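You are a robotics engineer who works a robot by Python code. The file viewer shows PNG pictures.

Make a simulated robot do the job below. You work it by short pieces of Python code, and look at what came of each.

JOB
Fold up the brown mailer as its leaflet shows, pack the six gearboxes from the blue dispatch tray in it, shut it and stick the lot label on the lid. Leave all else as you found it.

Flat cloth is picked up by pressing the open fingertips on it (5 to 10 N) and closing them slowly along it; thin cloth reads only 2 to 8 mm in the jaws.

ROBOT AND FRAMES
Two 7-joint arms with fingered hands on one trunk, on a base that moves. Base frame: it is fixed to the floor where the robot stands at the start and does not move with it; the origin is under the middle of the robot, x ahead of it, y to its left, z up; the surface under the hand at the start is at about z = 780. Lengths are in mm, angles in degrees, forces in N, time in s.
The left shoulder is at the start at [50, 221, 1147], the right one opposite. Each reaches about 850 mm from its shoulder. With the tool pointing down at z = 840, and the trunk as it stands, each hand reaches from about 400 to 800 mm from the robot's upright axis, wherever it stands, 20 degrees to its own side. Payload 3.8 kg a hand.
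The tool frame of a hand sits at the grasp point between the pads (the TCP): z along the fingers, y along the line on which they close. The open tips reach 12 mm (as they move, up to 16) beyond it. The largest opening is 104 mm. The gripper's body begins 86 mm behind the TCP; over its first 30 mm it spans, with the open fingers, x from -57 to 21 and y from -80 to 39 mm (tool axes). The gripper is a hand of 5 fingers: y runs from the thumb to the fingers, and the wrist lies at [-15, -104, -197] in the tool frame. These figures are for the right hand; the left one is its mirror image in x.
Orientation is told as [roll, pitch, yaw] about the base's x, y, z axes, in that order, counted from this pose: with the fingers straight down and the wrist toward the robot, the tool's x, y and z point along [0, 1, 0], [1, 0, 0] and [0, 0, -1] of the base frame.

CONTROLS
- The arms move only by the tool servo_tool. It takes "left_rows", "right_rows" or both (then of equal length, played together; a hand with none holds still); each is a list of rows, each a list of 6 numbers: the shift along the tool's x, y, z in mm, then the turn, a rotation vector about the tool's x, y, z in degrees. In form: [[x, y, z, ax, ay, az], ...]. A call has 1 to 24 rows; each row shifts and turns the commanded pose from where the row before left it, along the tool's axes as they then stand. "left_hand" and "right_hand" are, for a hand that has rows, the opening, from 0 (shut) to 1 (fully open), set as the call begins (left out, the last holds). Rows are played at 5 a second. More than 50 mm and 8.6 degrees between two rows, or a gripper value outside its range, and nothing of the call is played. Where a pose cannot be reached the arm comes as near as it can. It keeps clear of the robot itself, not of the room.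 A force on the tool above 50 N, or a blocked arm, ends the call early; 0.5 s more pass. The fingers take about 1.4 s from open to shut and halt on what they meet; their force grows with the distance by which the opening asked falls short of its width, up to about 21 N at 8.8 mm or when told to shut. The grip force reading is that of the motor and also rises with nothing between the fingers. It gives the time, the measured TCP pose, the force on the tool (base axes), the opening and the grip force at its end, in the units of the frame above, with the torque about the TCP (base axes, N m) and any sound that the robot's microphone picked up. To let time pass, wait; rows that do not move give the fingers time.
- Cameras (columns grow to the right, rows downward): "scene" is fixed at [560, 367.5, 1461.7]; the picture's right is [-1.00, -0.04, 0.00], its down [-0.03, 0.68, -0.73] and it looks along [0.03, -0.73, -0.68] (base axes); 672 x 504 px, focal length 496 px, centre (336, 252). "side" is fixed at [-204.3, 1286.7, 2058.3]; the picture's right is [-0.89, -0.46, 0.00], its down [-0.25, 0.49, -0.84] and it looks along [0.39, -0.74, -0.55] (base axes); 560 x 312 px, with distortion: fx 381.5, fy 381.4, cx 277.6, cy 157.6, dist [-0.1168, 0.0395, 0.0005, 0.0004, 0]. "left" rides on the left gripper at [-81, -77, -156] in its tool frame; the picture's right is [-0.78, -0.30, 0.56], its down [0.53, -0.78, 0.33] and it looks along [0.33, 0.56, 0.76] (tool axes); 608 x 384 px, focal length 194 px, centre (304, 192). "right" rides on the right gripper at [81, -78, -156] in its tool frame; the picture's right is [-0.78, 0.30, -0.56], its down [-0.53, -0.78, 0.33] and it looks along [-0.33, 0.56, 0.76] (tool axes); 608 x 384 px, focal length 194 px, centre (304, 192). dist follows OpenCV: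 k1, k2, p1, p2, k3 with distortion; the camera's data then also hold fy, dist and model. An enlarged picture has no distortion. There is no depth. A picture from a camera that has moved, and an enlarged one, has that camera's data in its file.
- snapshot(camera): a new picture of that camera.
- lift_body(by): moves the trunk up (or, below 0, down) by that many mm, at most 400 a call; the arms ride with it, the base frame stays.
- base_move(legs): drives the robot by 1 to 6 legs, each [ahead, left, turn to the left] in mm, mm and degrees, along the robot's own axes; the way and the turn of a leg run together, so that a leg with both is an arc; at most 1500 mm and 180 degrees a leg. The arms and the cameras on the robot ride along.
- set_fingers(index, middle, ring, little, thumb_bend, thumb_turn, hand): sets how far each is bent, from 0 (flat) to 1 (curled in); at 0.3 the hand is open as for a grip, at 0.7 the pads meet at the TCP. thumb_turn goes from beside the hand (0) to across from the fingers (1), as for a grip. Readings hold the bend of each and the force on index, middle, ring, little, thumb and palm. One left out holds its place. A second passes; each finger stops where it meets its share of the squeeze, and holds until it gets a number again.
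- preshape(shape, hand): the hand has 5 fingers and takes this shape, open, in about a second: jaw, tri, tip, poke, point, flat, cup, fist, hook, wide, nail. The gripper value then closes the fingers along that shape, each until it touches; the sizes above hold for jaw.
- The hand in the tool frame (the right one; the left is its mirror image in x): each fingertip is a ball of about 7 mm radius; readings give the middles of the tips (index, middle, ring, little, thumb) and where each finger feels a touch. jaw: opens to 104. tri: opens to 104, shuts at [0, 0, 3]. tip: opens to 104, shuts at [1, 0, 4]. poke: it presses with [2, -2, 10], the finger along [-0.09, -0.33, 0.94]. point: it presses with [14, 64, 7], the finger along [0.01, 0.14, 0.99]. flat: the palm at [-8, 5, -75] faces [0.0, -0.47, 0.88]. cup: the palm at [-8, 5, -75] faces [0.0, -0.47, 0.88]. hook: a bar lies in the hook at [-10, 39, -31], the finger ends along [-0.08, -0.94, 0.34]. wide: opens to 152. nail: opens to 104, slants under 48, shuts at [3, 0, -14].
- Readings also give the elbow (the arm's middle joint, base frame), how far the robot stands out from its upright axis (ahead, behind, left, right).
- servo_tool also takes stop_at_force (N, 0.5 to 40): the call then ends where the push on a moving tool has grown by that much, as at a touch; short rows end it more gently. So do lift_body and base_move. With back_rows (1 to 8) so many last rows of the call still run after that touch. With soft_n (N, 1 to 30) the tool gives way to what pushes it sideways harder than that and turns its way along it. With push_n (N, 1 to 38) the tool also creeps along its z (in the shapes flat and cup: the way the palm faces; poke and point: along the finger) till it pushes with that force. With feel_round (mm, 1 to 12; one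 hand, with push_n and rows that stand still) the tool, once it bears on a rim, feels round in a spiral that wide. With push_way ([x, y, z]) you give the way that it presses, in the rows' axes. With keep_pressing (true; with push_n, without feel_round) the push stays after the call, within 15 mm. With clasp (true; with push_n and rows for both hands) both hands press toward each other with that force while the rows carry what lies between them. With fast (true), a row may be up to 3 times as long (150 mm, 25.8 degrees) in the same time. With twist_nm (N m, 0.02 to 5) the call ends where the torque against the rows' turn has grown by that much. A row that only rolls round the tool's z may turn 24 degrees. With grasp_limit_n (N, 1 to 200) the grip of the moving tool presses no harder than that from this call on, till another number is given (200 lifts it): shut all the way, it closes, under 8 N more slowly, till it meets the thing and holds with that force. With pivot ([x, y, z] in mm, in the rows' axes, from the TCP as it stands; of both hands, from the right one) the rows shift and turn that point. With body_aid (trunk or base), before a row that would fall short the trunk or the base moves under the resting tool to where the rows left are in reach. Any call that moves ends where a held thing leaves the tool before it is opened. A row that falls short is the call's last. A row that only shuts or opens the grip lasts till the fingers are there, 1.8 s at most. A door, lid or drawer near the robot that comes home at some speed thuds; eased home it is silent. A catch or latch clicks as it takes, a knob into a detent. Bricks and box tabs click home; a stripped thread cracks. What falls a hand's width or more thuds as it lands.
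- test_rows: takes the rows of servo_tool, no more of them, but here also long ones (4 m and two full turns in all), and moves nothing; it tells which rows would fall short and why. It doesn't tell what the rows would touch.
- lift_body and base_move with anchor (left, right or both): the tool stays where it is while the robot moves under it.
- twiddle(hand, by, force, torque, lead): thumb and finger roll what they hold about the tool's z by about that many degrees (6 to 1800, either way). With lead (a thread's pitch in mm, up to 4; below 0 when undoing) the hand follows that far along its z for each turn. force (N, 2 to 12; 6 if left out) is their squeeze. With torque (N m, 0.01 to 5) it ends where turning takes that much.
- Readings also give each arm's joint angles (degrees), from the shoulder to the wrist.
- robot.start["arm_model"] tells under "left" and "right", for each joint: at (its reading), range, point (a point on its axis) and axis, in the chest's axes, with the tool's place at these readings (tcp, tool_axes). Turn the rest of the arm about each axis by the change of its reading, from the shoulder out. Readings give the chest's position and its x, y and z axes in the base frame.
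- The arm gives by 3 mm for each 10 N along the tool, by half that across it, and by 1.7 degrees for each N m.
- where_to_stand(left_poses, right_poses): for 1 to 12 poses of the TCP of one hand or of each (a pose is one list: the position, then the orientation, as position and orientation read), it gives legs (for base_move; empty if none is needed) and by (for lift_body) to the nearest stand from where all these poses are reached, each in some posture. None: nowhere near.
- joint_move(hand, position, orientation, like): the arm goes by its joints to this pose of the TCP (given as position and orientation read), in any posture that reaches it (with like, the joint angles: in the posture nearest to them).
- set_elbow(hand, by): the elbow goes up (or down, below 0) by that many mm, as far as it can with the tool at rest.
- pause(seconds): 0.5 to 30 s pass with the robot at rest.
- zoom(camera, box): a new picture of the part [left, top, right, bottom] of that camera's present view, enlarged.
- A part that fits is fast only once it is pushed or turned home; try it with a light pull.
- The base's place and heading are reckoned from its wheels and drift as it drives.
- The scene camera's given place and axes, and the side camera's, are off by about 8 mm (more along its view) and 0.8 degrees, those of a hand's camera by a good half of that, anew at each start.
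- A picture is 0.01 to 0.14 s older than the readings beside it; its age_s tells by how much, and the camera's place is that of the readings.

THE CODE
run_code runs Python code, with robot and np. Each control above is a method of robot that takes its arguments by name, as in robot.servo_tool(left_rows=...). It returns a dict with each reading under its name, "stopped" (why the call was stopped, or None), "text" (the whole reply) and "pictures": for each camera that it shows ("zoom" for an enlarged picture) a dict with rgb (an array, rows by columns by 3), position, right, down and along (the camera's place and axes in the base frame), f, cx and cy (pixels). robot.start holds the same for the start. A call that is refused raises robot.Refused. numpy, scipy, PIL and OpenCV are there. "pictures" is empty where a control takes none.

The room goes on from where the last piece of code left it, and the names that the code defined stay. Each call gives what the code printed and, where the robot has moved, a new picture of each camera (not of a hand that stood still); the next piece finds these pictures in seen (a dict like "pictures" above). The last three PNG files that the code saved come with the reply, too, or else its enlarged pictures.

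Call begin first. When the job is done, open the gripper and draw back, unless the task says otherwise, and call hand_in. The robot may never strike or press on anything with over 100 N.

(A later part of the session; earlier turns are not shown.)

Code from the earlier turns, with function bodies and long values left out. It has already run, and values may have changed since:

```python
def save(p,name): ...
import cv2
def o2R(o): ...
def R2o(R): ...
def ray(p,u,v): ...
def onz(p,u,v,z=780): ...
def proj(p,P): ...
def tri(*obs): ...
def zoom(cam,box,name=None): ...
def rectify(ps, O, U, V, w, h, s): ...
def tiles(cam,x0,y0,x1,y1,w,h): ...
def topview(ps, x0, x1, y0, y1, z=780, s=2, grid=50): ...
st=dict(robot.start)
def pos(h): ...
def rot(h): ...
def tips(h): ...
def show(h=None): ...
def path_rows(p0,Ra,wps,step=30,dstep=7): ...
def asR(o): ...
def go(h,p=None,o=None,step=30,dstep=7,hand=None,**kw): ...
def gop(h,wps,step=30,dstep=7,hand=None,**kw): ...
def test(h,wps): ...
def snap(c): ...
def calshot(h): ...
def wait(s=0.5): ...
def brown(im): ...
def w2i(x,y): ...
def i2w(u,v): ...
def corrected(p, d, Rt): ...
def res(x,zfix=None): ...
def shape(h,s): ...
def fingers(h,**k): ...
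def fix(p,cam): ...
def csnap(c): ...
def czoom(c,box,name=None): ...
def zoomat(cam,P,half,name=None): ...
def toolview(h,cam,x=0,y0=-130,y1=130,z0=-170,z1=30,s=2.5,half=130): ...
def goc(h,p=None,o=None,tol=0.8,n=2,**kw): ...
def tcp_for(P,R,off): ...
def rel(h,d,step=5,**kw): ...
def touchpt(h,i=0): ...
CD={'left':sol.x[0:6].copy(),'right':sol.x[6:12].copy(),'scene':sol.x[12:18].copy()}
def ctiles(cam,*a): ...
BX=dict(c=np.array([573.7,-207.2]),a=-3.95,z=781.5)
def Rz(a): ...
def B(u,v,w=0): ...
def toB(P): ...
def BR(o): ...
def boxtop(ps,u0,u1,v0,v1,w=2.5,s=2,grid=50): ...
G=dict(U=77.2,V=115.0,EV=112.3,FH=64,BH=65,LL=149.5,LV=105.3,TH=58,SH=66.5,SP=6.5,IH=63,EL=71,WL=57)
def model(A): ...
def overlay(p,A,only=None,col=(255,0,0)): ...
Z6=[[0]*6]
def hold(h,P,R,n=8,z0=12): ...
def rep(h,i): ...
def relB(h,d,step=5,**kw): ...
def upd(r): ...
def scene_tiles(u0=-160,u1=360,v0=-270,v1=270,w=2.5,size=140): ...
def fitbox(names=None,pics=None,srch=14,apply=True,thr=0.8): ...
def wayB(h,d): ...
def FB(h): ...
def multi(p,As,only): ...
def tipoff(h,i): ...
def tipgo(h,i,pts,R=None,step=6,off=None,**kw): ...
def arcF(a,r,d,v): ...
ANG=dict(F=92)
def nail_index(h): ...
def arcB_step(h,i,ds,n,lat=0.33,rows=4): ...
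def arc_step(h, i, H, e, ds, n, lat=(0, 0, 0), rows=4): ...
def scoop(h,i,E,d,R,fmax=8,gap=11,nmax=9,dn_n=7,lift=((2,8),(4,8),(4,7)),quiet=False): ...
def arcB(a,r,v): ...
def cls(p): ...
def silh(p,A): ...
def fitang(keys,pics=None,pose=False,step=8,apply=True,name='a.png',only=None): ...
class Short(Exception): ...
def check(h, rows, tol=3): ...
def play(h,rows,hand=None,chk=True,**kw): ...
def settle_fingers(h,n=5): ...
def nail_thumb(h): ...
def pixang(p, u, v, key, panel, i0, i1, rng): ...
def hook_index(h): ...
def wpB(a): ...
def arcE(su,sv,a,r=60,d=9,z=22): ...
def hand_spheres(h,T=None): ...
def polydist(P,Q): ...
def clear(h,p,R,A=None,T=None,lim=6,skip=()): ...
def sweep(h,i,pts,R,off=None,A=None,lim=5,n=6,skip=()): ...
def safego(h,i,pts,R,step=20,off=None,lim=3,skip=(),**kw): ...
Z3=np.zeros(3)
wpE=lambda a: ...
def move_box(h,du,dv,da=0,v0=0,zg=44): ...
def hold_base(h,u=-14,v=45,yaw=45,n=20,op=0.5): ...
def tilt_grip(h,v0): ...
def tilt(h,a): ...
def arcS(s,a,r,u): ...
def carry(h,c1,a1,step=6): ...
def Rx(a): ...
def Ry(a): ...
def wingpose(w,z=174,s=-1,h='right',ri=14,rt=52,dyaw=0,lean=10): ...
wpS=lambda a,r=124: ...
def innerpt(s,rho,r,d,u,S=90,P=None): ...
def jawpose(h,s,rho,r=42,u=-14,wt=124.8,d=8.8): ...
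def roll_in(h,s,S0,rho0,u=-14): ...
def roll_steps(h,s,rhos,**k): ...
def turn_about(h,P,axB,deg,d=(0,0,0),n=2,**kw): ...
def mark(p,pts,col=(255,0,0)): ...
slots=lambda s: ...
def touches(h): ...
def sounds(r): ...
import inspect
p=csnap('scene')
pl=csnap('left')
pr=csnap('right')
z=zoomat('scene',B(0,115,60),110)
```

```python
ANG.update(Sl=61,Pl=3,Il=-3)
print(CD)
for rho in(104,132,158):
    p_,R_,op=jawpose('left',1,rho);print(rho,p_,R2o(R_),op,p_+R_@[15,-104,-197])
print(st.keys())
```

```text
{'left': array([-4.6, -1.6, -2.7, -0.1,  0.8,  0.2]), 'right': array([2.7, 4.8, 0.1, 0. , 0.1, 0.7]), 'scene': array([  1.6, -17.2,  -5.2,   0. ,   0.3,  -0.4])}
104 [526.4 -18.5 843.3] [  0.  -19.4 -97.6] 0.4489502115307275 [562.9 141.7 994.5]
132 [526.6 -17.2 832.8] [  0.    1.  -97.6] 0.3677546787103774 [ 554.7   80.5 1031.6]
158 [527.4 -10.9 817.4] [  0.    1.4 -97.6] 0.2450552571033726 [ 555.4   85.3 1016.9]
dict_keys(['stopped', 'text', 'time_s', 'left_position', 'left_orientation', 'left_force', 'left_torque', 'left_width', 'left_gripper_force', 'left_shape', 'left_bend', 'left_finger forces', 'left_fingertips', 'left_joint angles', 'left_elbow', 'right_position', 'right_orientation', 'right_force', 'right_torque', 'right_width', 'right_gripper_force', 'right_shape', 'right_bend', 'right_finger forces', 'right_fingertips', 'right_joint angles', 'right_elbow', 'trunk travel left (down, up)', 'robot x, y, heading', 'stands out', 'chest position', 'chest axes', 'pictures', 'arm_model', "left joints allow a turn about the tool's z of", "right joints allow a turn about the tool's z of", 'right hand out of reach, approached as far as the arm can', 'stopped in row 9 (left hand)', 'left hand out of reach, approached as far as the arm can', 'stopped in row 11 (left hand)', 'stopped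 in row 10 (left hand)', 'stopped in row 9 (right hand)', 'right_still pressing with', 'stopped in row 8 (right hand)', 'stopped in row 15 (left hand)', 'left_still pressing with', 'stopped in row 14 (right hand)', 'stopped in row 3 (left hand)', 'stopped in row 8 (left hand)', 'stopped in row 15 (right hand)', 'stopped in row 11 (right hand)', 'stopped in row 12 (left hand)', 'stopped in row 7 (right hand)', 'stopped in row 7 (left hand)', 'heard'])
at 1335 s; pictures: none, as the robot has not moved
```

```python
h='right'
print(toB(pos(h)))
safego(h,0,[(-79,-150,170),(-79,-40,150)],BR([0,0,10]),20,Z3)
d=(np.r_[527,-180]-BX['c'])@Rz(BX['a'])[:2,:2];print(d)
move_box(h,d[0],d[1],da=3.5,v0=-25)
safego(h,0,[(-75,-45,150)],BR([0,0,35]),20,Z3,lim=-20)
fitang(['B','L','F'],[zoomat('scene',B(0,0,80),200),csnap('right'),csnap('left')],pose=True,step=3)
```

```text
[ -18.3 -222.5  171.2]
  gop right err 4.0 None
[  7.9 -63. ]
  go right err 4.3 None
R p [ 447.3 -131.9  823.2] o [ 0.1  0.  -7.7] F [ 0.3  0.1 -0.4] w 3.0 ff [3.3, 0.8, 2.0, 0.0, 6.0, 0.0] t 1345.4 
R p [ 449.3 -199.5  822.6] o [-0.1  0.  -4.3] F [-1.3  0.3 -0.8] w 2.6 ff [3.7, 0.8, 1.7, 0.0, 6.2, 0.1] t 1348.3 
fitang {'B': 84.8, 'L': 2.1, 'F': 90.2} [ 525.9 -187.1] -9.21 cost 5693
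at 1353 s; pictures: scene, right, side, a.png
```

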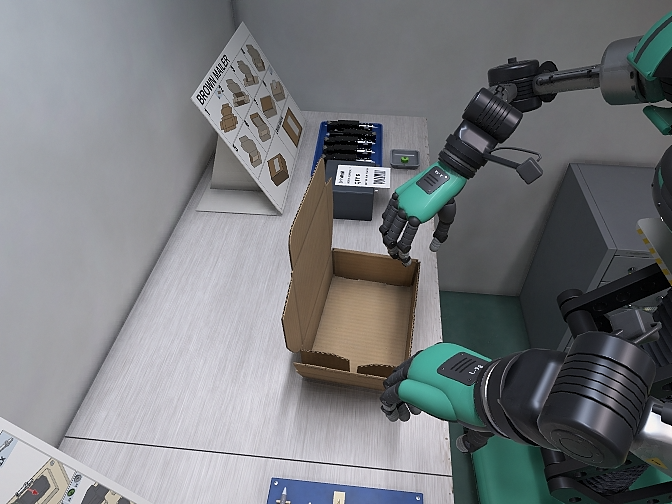

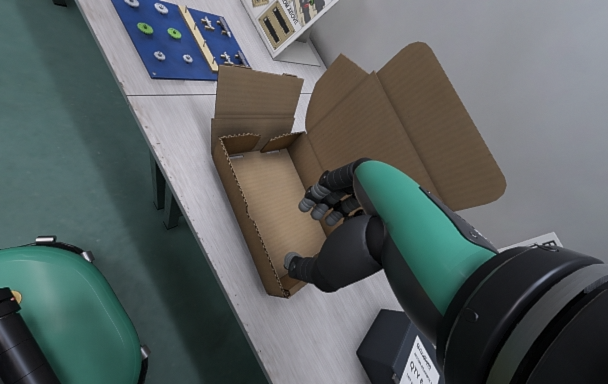

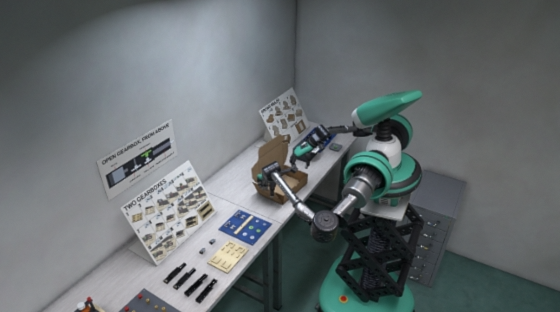

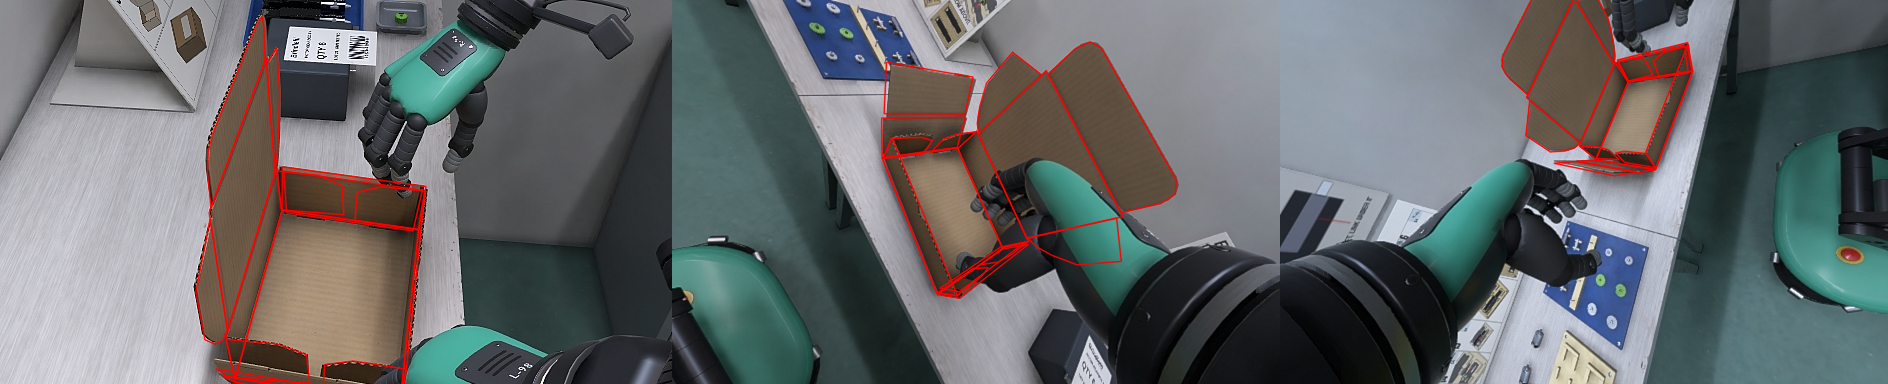

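```python
h='right'
move_box(h,0,0,da=8,v0=-25)
safego(h,0,[(-75,-45,150)],BR([0,0,35]),20,Z3,lim=-20)
fitang(['B','L','F'],[zoomat('scene',B(0,0,80),200),csnap('right'),csnap('left')],pose=True,step=3,name=None)
z=zoomat('scene',B(0,0,30),130);zr=zoomat('right',B(0,100,30),80)
save(np.hstack([overlay(z,ANG)]),'a.png');save(overlay(zr,ANG),'b.png');save(zr,'c.png')
```

```text
R p [ 443.1 -200.2  824.2] o [ 0.1  0.1 -9.1] F [-0.3  0.2 -0.1] w 0.6 ff [3.3, 1.7, 1.0, 0.0, 6.3, 0.0] t 1360.0 
R p [ 446.5 -212.6  824.7] o [ 0.   0.  -1.3] F [-0.8  0.6 -0.1] w 0.6 ff [4.5, 1.5, 0.4, 0.0, 6.2, 0.0] t 1361.2 
fitang {'B': 85.5, 'L': 1.4, 'F': 136.0} [ 526.2 -205.1] -13.21 cost 5163
at 1366 s; pictures: scene, right, side, a.png, b.png, c.png
```

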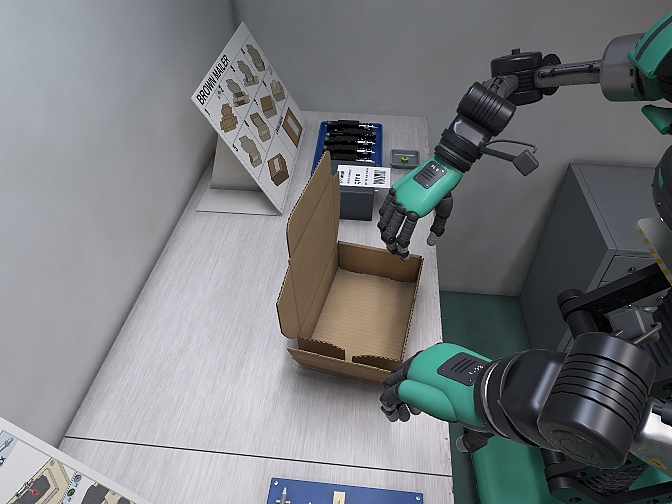

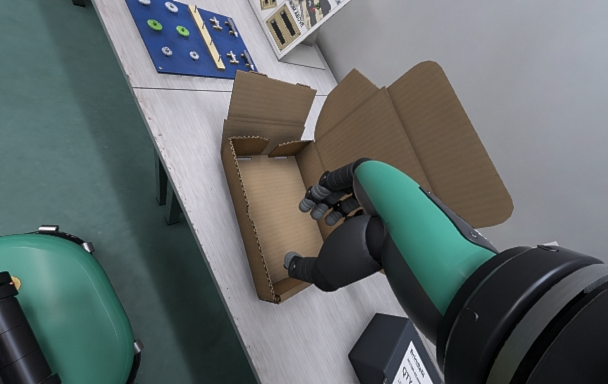

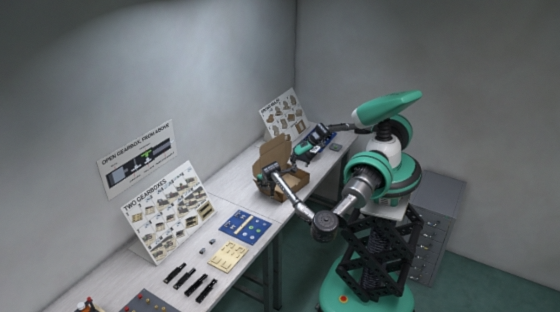

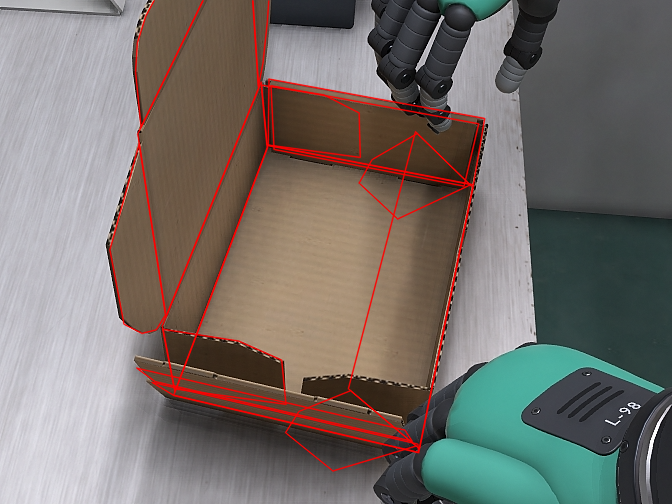

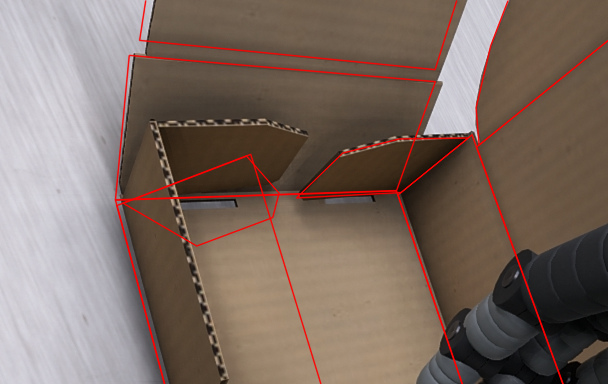

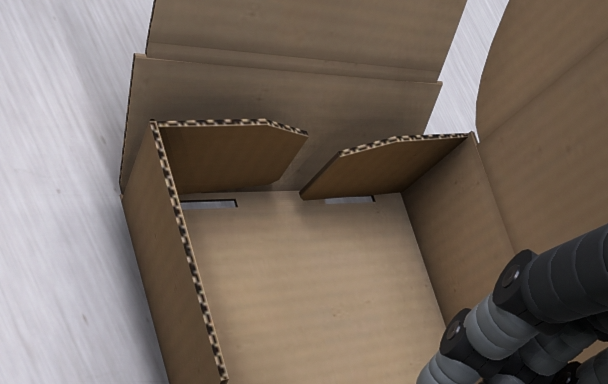

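```python
h='right';ANG.update(F=84,EFl=88,EBl=98)
R_=o2R([0,0,0])
play(h,Z6*2,hand=0.55)
safego(h,0,[(-55,80,110),(-55,85,30)],R_,15)
rel(h,[-14-28,0,0],4);rep(h,0)
rel(h,[12,0,0],4);rel(h,[0,0,100],20)
safego(h,0,[(-75,-45,150)],BR([0,0,35]),20,Z3,lim=-20)
BX['c']=np.array([512,-203.]);BX['a']=-5
fitang(['B','L'],[zoomat('scene',B(0,0,80),200),csnap('right'),csnap('left')],pose=True,step=3,name=None)
z=zoomat('scene',B(0,0,30),130);zr=zoomat('right',B(0,100,30),80)
save(np.hstack([overlay(z,ANG)]),'a.png');save(overlay(zr,ANG),'b.png')
```

```text
r tip [-96.2  74.8  31.8] touch None F [-0.2 -0.1  0.5] ff [0.2, 0.0, 0.0, 0.0, 0.0, 0.0] 
fitang {'B': 89.6, 'L': -2.7} [ 511.2 -199.6] -7.62 cost 5484
at 1377 s; pictures: scene, right, side, a.png, b.png
```

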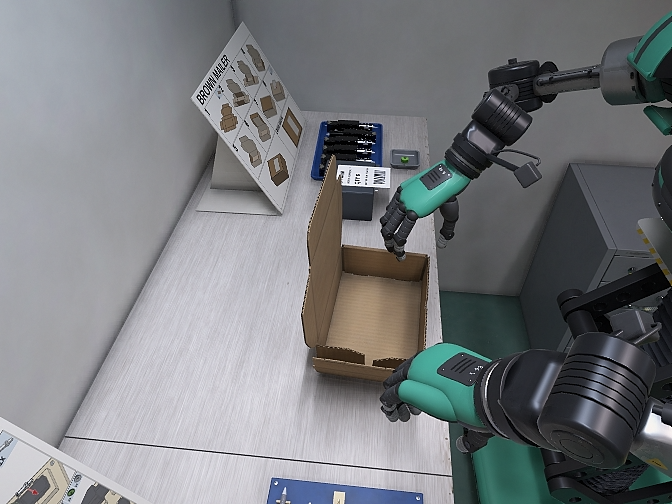

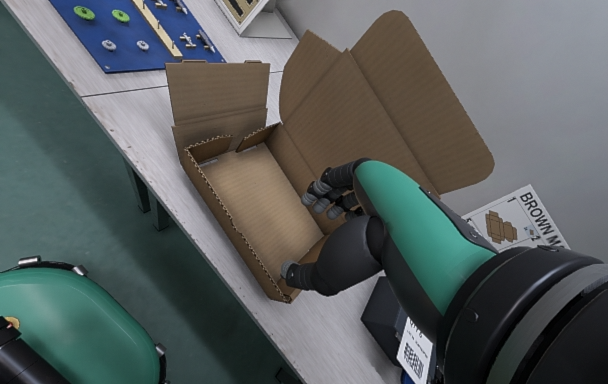

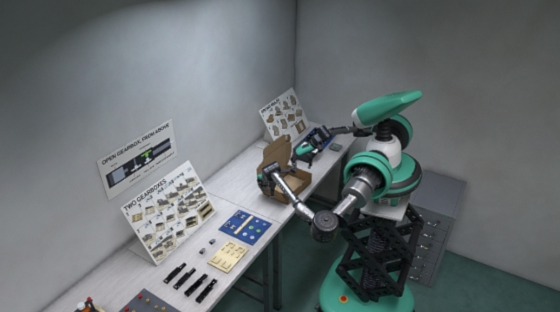

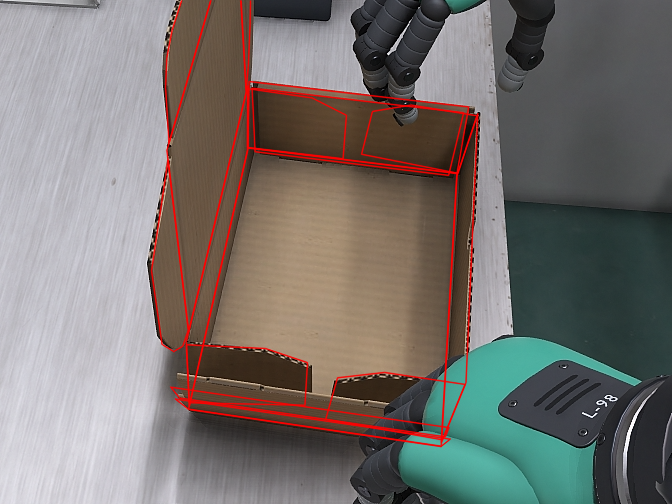

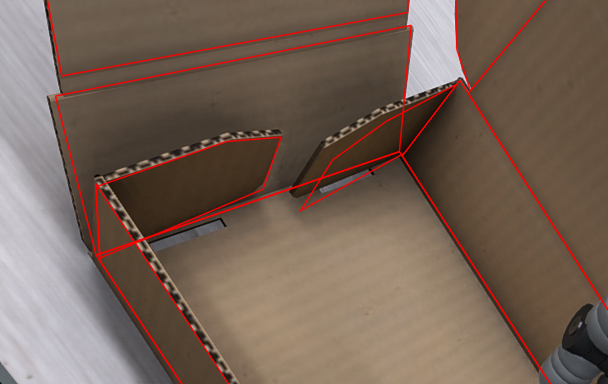

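```python
zr2=zoomat('right',B(0,105,5),50)
z2=zoomat('scene',B(0,-110,35),80)
def polys(p,PL,col=(255,0,0),k=1):
    im=p['rgb'].copy() if isinstance(p,dict) else p
    im=cv2.resize(im,None,fx=k,fy=k,interpolation=cv2.INTER_CUBIC)
    for P in PL:
        q=(proj(p,np.array([B(*x) for x in P]))+.5)*k-.5
        cv2.polylines(im,[np.int32(np.round(q*16))],True,col,1,cv2.LINE_AA,4)
    return im
save(polys(zr2,slots(1),k=2),'a.png')
rw=[[(-77.2,-116.5,69.5),(77.2,-116.5,69.5),(77.2,-107,69.5),(-77.2,-107,69.5)],[(-71,-107,3),(71,-107,3)]]
save(polys(z2,rw,k=2),'b.png')
```

```text
at 1377 s; pictures: a.png, b.png
```

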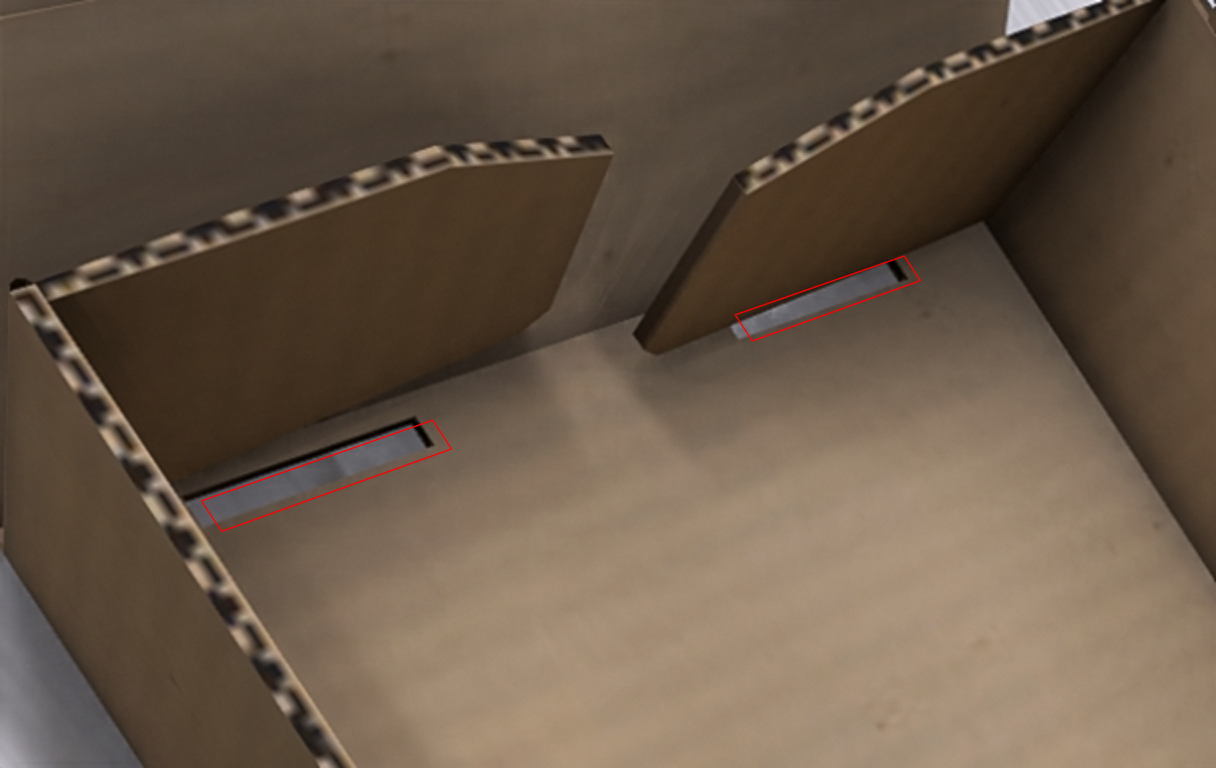

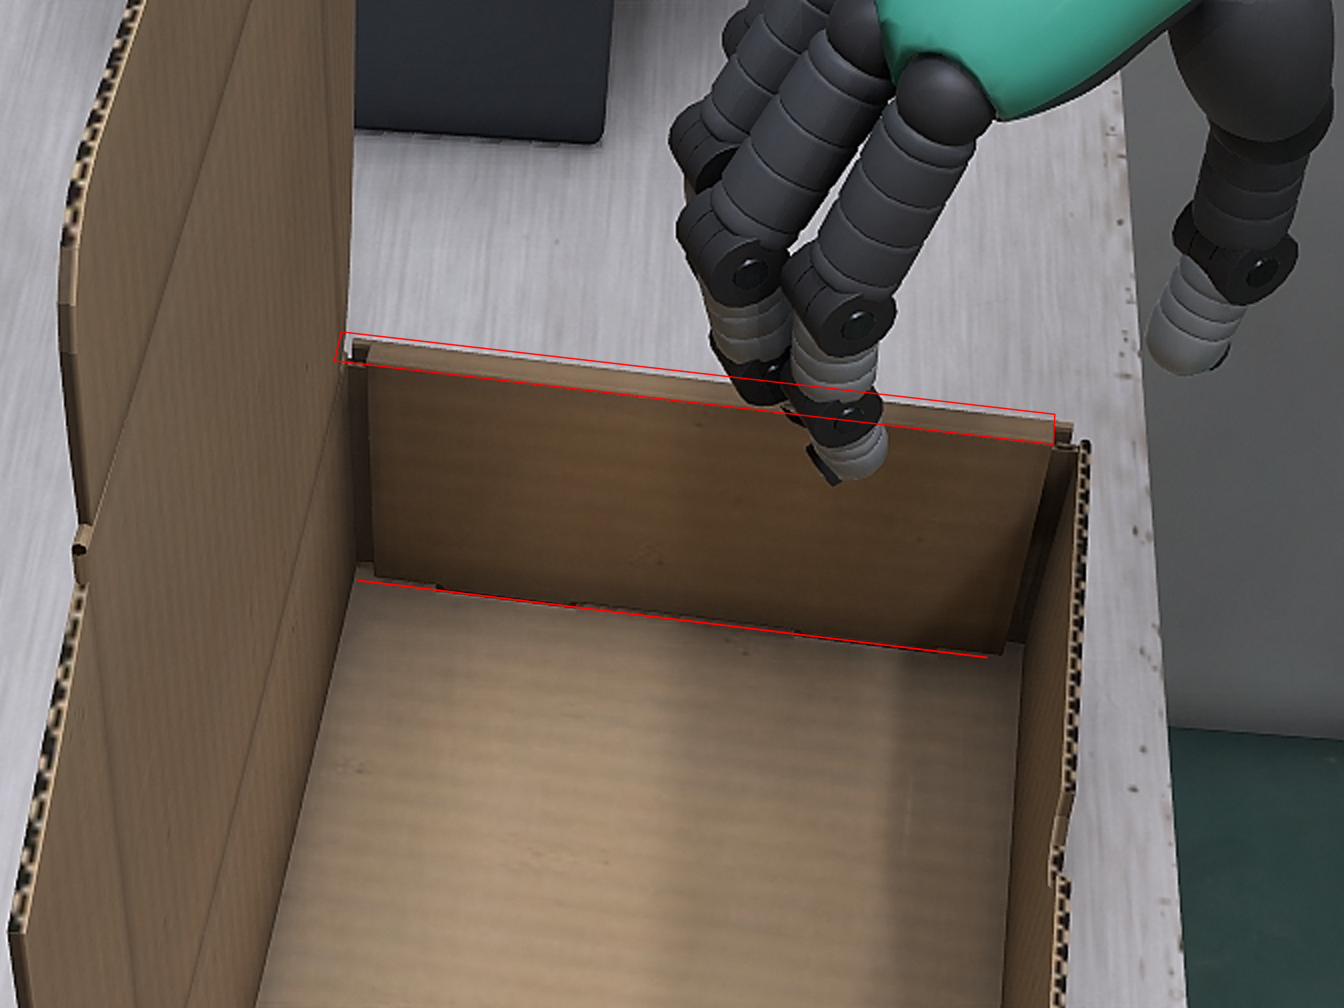

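```python
BX['c']=B(-2.8,1,0)[:2];BX['a']-=0.25
ANG.update(EBl=95,EFl=88)
fitang(['B','L'],[zoomat('scene',B(0,0,80),200),csnap('right'),csnap('left')],pose=False,step=2,name=None)
h='right';play(h,Z6*2,hand=0.42)
for v in(40,45,50):
  for yaw in(40,50): print(v,yaw,clear(h,B(-12,-v,13),BR([0,0,yaw]),lim=12,skip=('base','table')))
hold_base('right',u=-12,v=45,yaw=45,n=25,op=0.42)
nail_thumb('left')
save(overlay(zoomat('scene',B(0,0,60),160),ANG),'a.png')
```

```text
fitang {'B': 87.6, 'L': -0.6} [ 508.6 -198.3] -7.88 cost 6010
40 40 
40 50 
45 40 
45 50 
50 40 
50 50 thumb/Ir:11
R p [ 491.3 -239.5  794.5] o [ 0.2 -0.1 36.8] F [-1.4 -2.  26.7] w 44.2 ff [5.3, 0.1, 0.0, 0.0, 21.4, 0.0] t 1385.4 
[[-4.8, -16.0, -37.7], [8.8, -2.7, -46.8], [24.8, -7.5, -55.2], [36.0, -8.8, -61.5], [-0.7, -30.8, -14.8]] [0.9, 0.93, 0.95, 0.96, 0.39, 1.0]
at 1394 s; pictures: scene, right, left, side, a.png
```

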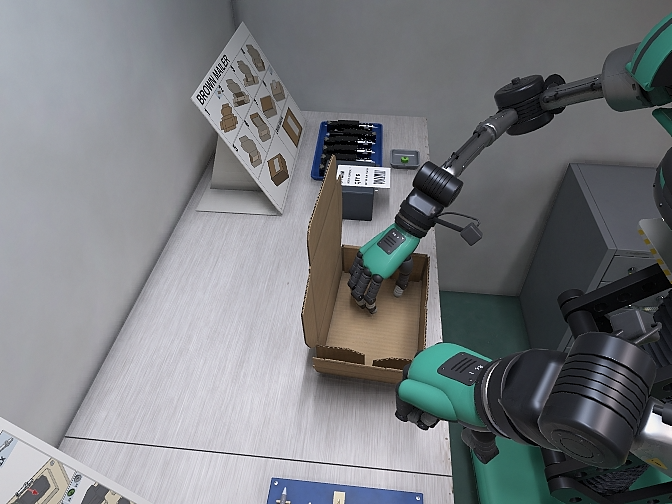

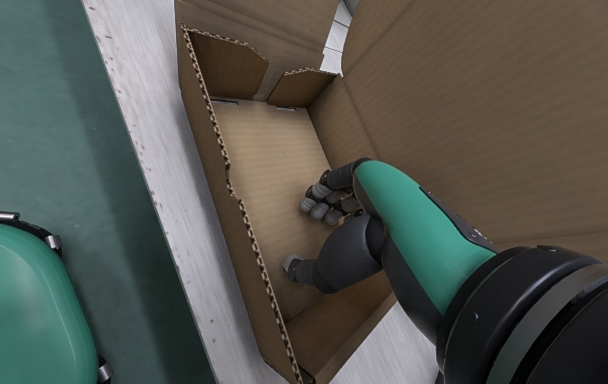

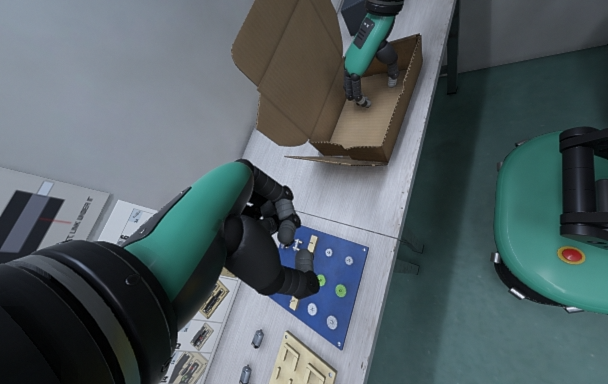

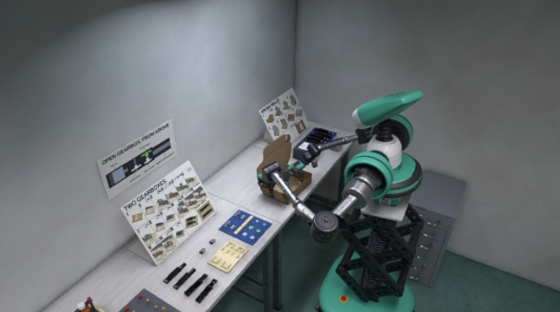

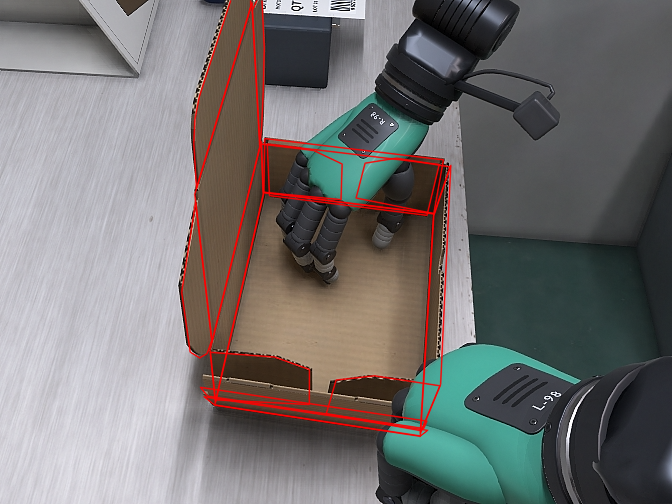

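```python
h='right'
r=play(h,[[0,0,0,-1.2,0,0]]+Z6*5,push_n=25,keep_pressing=True);show(h);print(toB(tips(h)))
h='left';s=1;Rl=BR([0,-3,-84])
print(toB(pos(h)))
p0=[(-22,230,150),arcS(1,49,124,-22)]
print(sweep(h,4,p0,Rl))
for a in(56,65,75,85,95):
    A=dict(ANG,Sl=min(90,a+5));print(a,clear(h,tcp_for(B(*arcS(1,a,124,-22)),Rl,tipoff(h,4)),Rl,A,lim=8))
for rho in(28,45,60,80,100):
    A=dict(ANG,Sl=90,Pl=rho/2,Il=rho/2);print(rho,np.round(innerpt(s,rho,50,10,-22)),clear(h,tcp_for(B(*innerpt(s,rho,50,10,-22)),Rl,tipoff(h,4)),Rl,A,lim=8))
print(test(h,[(tcp_for(B(*q),Rl,tipoff(h,4)),Rl) for q in p0+[arcS(1,95,124,-22),innerpt(s,100,50,10,-22)]]))
```

```text
R p [ 492.8 -240.   794.7] o [ 0.1 -0.4 36.9] F [-0.9  0.5  3.6] w 43.8 ff [0.0, 0.0, 0.0, 0.0, 3.4, 0.1] t 1394.6 STOP stopped in row 3 (right hand): the held thing left the tool; the commanded pose is now the measured one
[[  6.1 -19.9  10.8]
 [ 17.6 -31.2  12.8]
 [ 31.1 -42.4  13.9]
 [ 42.  -51.5  27.2]
 [-30.5 -64.6  11.2]]
[-88.7 280.2 199.4]
[([-18.0, 172.0, 93.0], 'index/Il:0 index_tip/Il:-1'), ([-18.0, 165.0, 82.0], 'index/Il:1 index_tip/Il:-6 middle_tip/Il:4 ring/Il:3 ring_tip/Il:4')]
56 index_tip/Il:4 thumb_tip/Il:2
65 index_tip/Il:3 thumb_tip/Il:2
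75 index_tip/Il:2 thumb_tip/Il:2
85 index_tip/Il:3 thumb_tip/Il:2
95 thumb/Il:8 thumb_tip/Il:-8
28 [-22.  99. 123.] thumb_tip/Il:1
45 [-22.  84. 116.] thumb_tip/Il:1
60 [-22.  73. 107.] thumb_tip/Il:1
80 [-22.  63.  92.] thumb_tip/Il:1
100 [-22.  59.  73.] thumb/Il:4 thumb_tip/Il:1
every row is in reach
left fingertips at the last pose, as now bent (base frame): [[487.0, -149.0, 879.0], [500.0, -162.0, 888.0], [516.0, -159.0, 896.0], [528.0, -157.0, 903.0], [491.0, -136.0, 855.0]]
at 1395 s; pictures: scene, side
```

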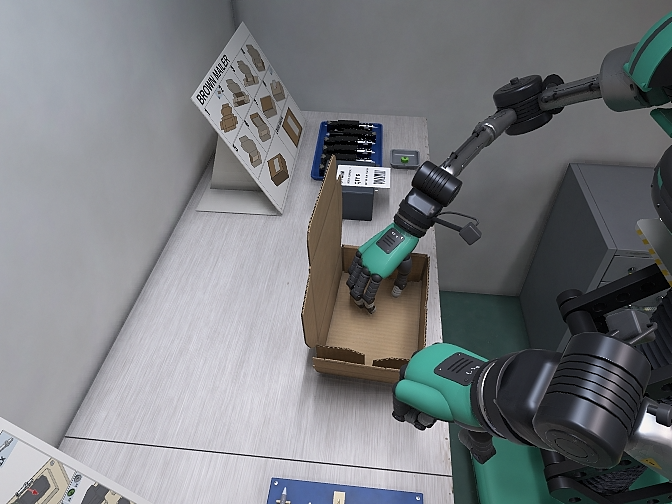

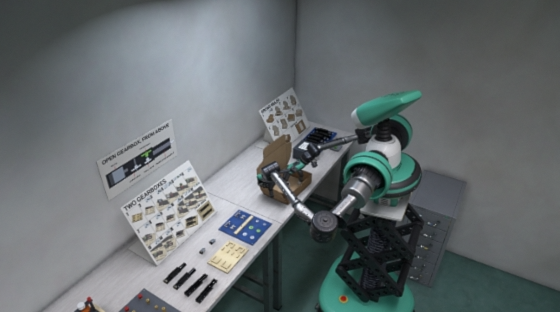

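```python
h='right'
rel(h,[0,0,3],3);play(h,[[0,0,0,2.4,0,0]]+Z6);rel(h,[0,0,-8],1.5,stop_at_force=2)
r=play(h,Z6*5,push_n=25,keep_pressing=True);show(h)
h='left';s=1
safego(h,4,[(-22,250,175),arcS(1,56,170,-22)],Rl,20)
goc(h,tcp_for(B(*arcS(1,56.3,150,-22)),Rl,tipoff(h,4)),Rl)
save(overlay(zoomat('left',B(-22,180,115),90),ANG),'a.png');save(overlay(zoomat('right',B(0,150,90),110),ANG),'b.png')
```

```text
R p [ 494.5 -238.5  794.5] o [ 0.3  0.1 36.9] F [-1.6 -2.1 24.9] w 43.5 ff [20.5, 2.5, 0.1, 0.0, 2.1, 0.0] t 1398.4
at 1403 s; pictures: scene, left, side, a.png, b.png
```

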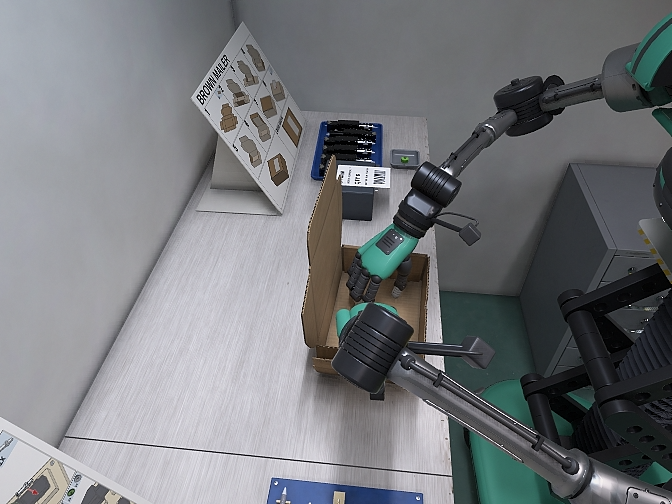

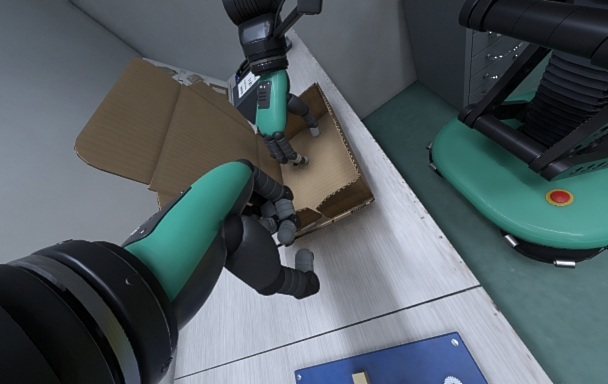

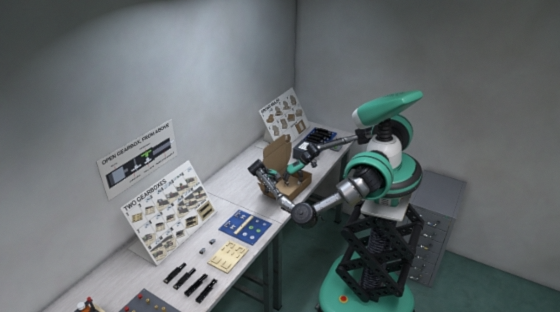

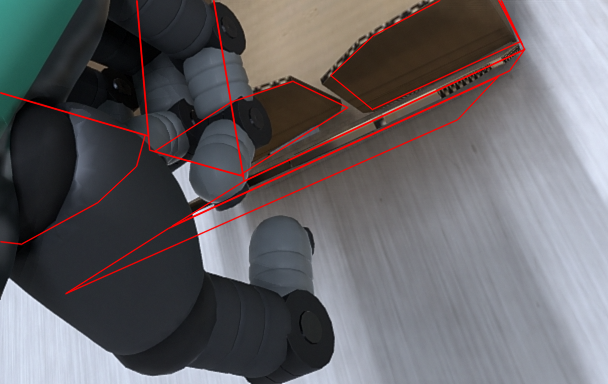

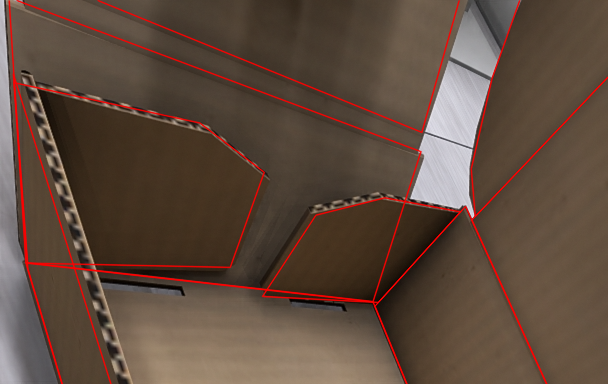

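```python
h='left';s=1;ANG.update(F=87,Sl=62,Il=1)
tipgo(h,4,[arcS(1,58.5,145,-22),arcS(1,58.5,124,-22)],Rl,5);rep(h,4)
for a in(68,78,88,95):
    tipgo(h,4,[arcS(1,a,124,-22)],Rl,5);rep(h,4)
for rho in(28,45):
    tipgo(h,4,[innerpt(s,rho,50,10,-22)],Rl,4);rep(h,4)
show('right')
ANG.update(Sl=90,Pl=22,Il=23)
save(overlay(zoomat('left',B(0,100,70),130),ANG),'a.png');save(zoomat('right',B(0,110,70),110),'b.png')
```

```text
l tip [-21.  180.1 105.6] touch None F [-0.4  0.  -0.4] ff [0.0, 0.1, 0.1, 0.1, 0.1, 0.0] 
l tip [-23.2 160.8 118.3] touch None F [-0.7  0.5  1.1] ff [0.1, 0.0, 0.0, 0.0, 0.2, 0.0] 
l tip [-21.2 141.1 123.1] touch None F [ 0.1 -0.1  0.1] ff [0.1, 0.0, 0.0, 0.1, 0.2, 0.0] 
l tip [-22.6 118.8 124. ] touch [-22.6 112.9 123.2] F [-0.   0.9  0.6] ff [0.0, 0.1, 0.1, 0.0, 0.6, 0.1] 
l tip [-21.3 106.  125.1] touch [-18.7 100.7 116.9] F [-0.2  0.7  1.1] ff [0.0, 0.0, 0.0, 0.0, 1.6, 0.0] 
l tip [-23.   98.4 122. ] touch [-19.3  93.2 113.6] F [-0.1  2.1  0.1] ff [0.0, 0.0, 0.0, 0.0, 2.1, 0.0] 
l tip [-22.6  83.2 116.1] touch [-18.4  76.8 109.3] F [0.2 1.6 1.3] ff [0.1, 0.0, 0.0, 0.0, 2.6, 0.0] 
R p [ 495.9 -237.   795.4] o [ 0.2 -0.1 37. ] F [-0.8  0.5 23.4] w 44.1 ff [12.1, 9.4, 0.0, 0.1, 2.5, 0.1] t 1412.9
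at 1413 s; pictures: scene, left, side, a.png, b.png
```

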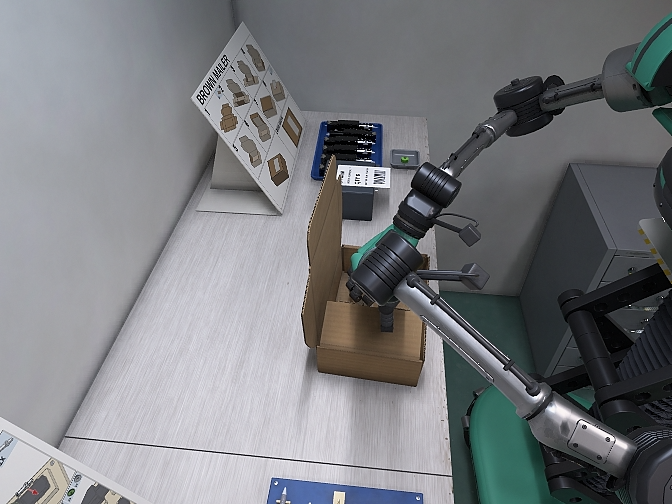

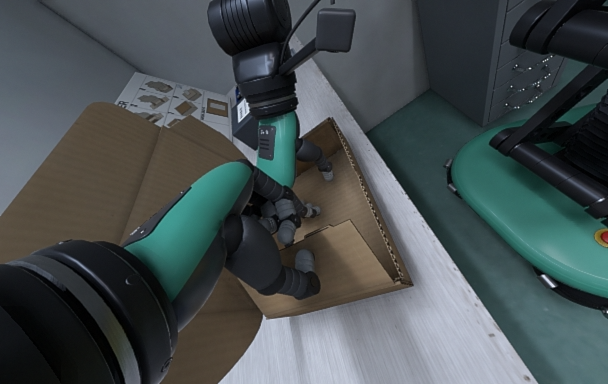

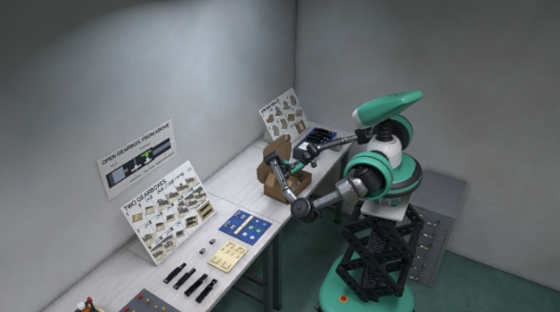

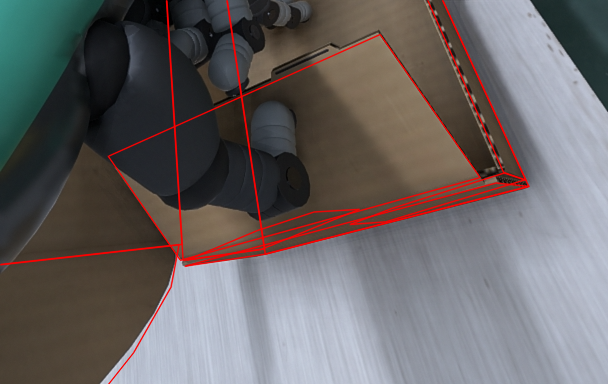

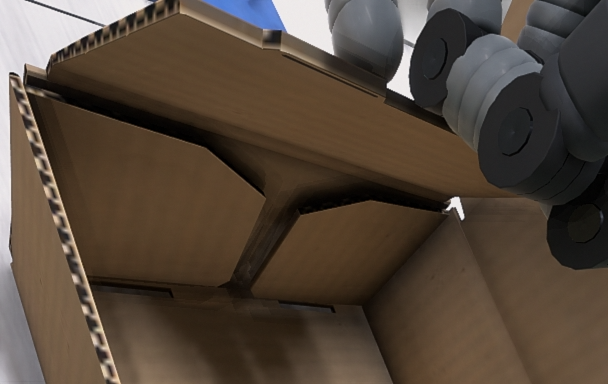

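```python
h='left';s=1
for rho in(60,80,100):
    tipgo(h,4,[innerpt(s,rho,50,10,-22)],Rl,4);rep(h,4)
    if st['stopped']: break
ANG.update(Sl=90,Pl=50,Il=50)
save(overlay(zoomat('left',B(0,100,70),130),ANG),'a.png')
wait(20);rep(h,4);show('right')
tipgo(h,4,[innerpt(s,80,50,10,-22),innerpt(s,62,50,12,-22),(-22,105,135),(-22,130,165)],Rl,6);rep(h,4)
ANG.update(Sl=75,Pl=31,Il=32)
save(overlay(zoomat('left',B(0,100,70),130),ANG),'b.png');save(overlay(zoomat('right',B(0,110,70),130),ANG),'c.png')
```

```text
l tip [-20.9  72.9 108.8] touch [-17.4  67.2 101.5] F [-0.5  1.5  1.2] ff [0.0, 0.1, 0.0, 0.0, 1.9, 0.0] 
l tip [-21.2  62.8  91.7] touch [-17.4  57.4  82.3] F [0.4 1.3 1.9] ff [0.0, 0.0, 0.0, 0.0, 1.9, 0.1] 
l tip [-24.1  59.   72.3] touch [-19.8  61.2  64.8] F [-1.2  2.2  3.5] ff [0.1, 0.1, 0.0, 0.0, 1.9, 0.0] 
l tip [-24.5  58.5  71.7] touch [-19.5  61.8  64.7] F [-1.   0.7  1.5] ff [0.0, 0.0, 0.0, 0.0, 1.2, 0.0] 
R p [ 496.3 -237.4  795.2] o [ 0.3 -0.1 36.8] F [ 0.8 -0.1 24.2] w 43.3 ff [9.6, 9.6, 0.0, 0.0, 5.6, 0.0] t 1437.4 
l tip [-21.2 132.6 165.9] touch None F [-0.1  0.2 -0.4] ff [0.0, 0.0, 0.1, 0.1, 0.1, 0.1]
at 1442 s; pictures: scene, left, side, a.png, b.png, c.png
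```

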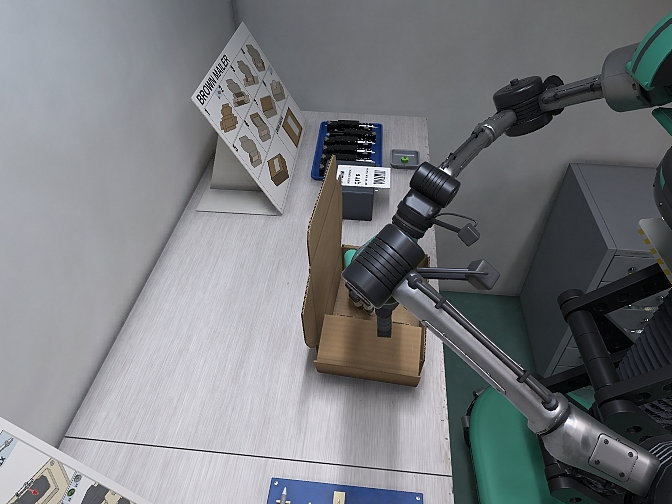

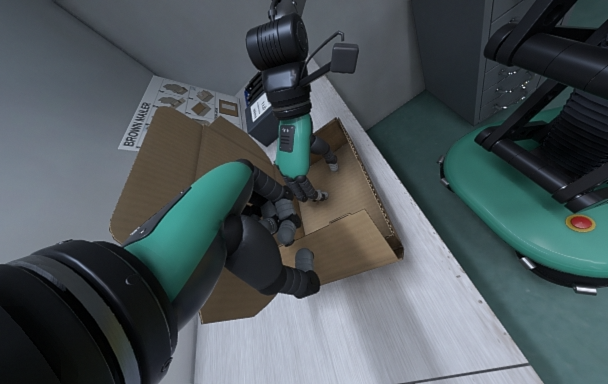

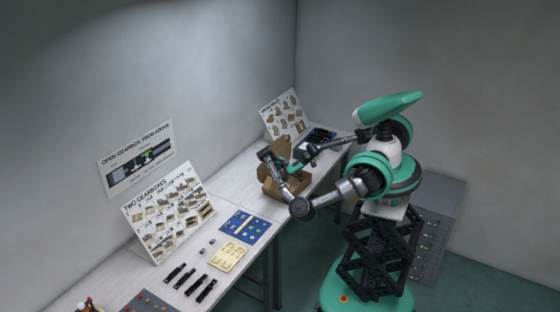

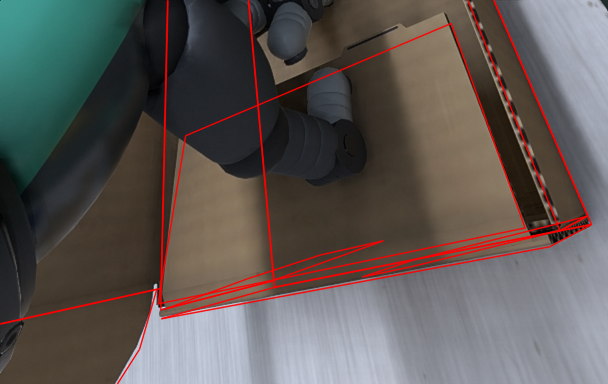

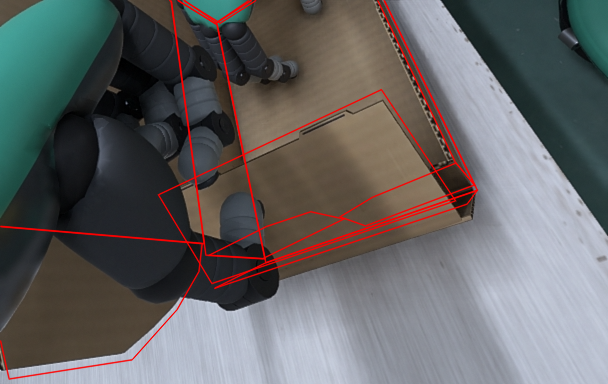

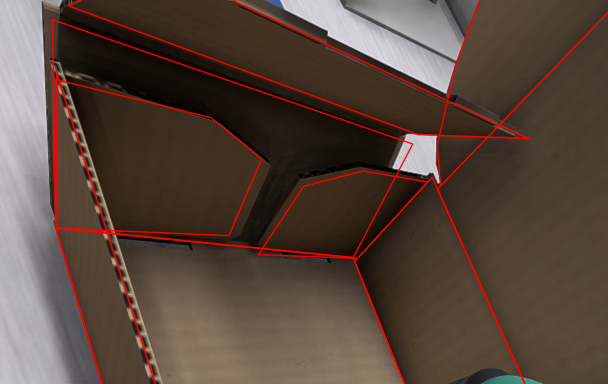

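```python
pl=zoomat('left',B(0,100,70),130)
S0=pixang(pl,470,219,'Sl','Sl',1,2,(50,90));print(S0);ANG['Sl']=S0
ANG['Pl']=35
I0=pixang(pl,384,101,'Il','Il',1,2,(10,60));print(I0);ANG['Il']=I0
save(overlay(pl,ANG),'a.png')
h='left';relB(h,[0,0,25],10)
shape(h,'jaw');settle_fingers(h);play(h,Z6*2,hand=0.62)
rho0=35+I0;R_=BR([0,-20,-90]);m=tipoff(h,1)*[0,1,1]
a=np.array(innerpt(1,rho0,42,22,-14,S=S0));print(a,toB(tips(h)))
print(sweep(h,1,[tuple(a+[0,15,50]),tuple(a)],R_,m))
print(test(h,[(tcp_for(B(*a),R_,m),R_)]+[jawpose(h,1,r_)[:2] for r_ in (104,132,158)]))
save(overlay(zoomat('scene',B(0,60,60),130),ANG),'b.png')
```

```text
69.5
38.25
[-14.  116.4 113. ] [[-18.   59.8 175. ]
 [  0.1  61.9 174.6]
 [ 15.3  62.5 179.3]
 [ 31.7  63.6 191.6]
 [-20.  139.  173.2]]
[]
every row is in reach
left fingertips at the last pose, as now bent (base frame): [[497.0, -131.0, 813.0], [514.0, -133.0, 813.0], [530.0, -137.0, 817.0], [545.0, -141.0, 829.0], [514.0, -54.0, 816.0]]
at 1448 s; pictures: scene, left, side, a.png, b.png
```

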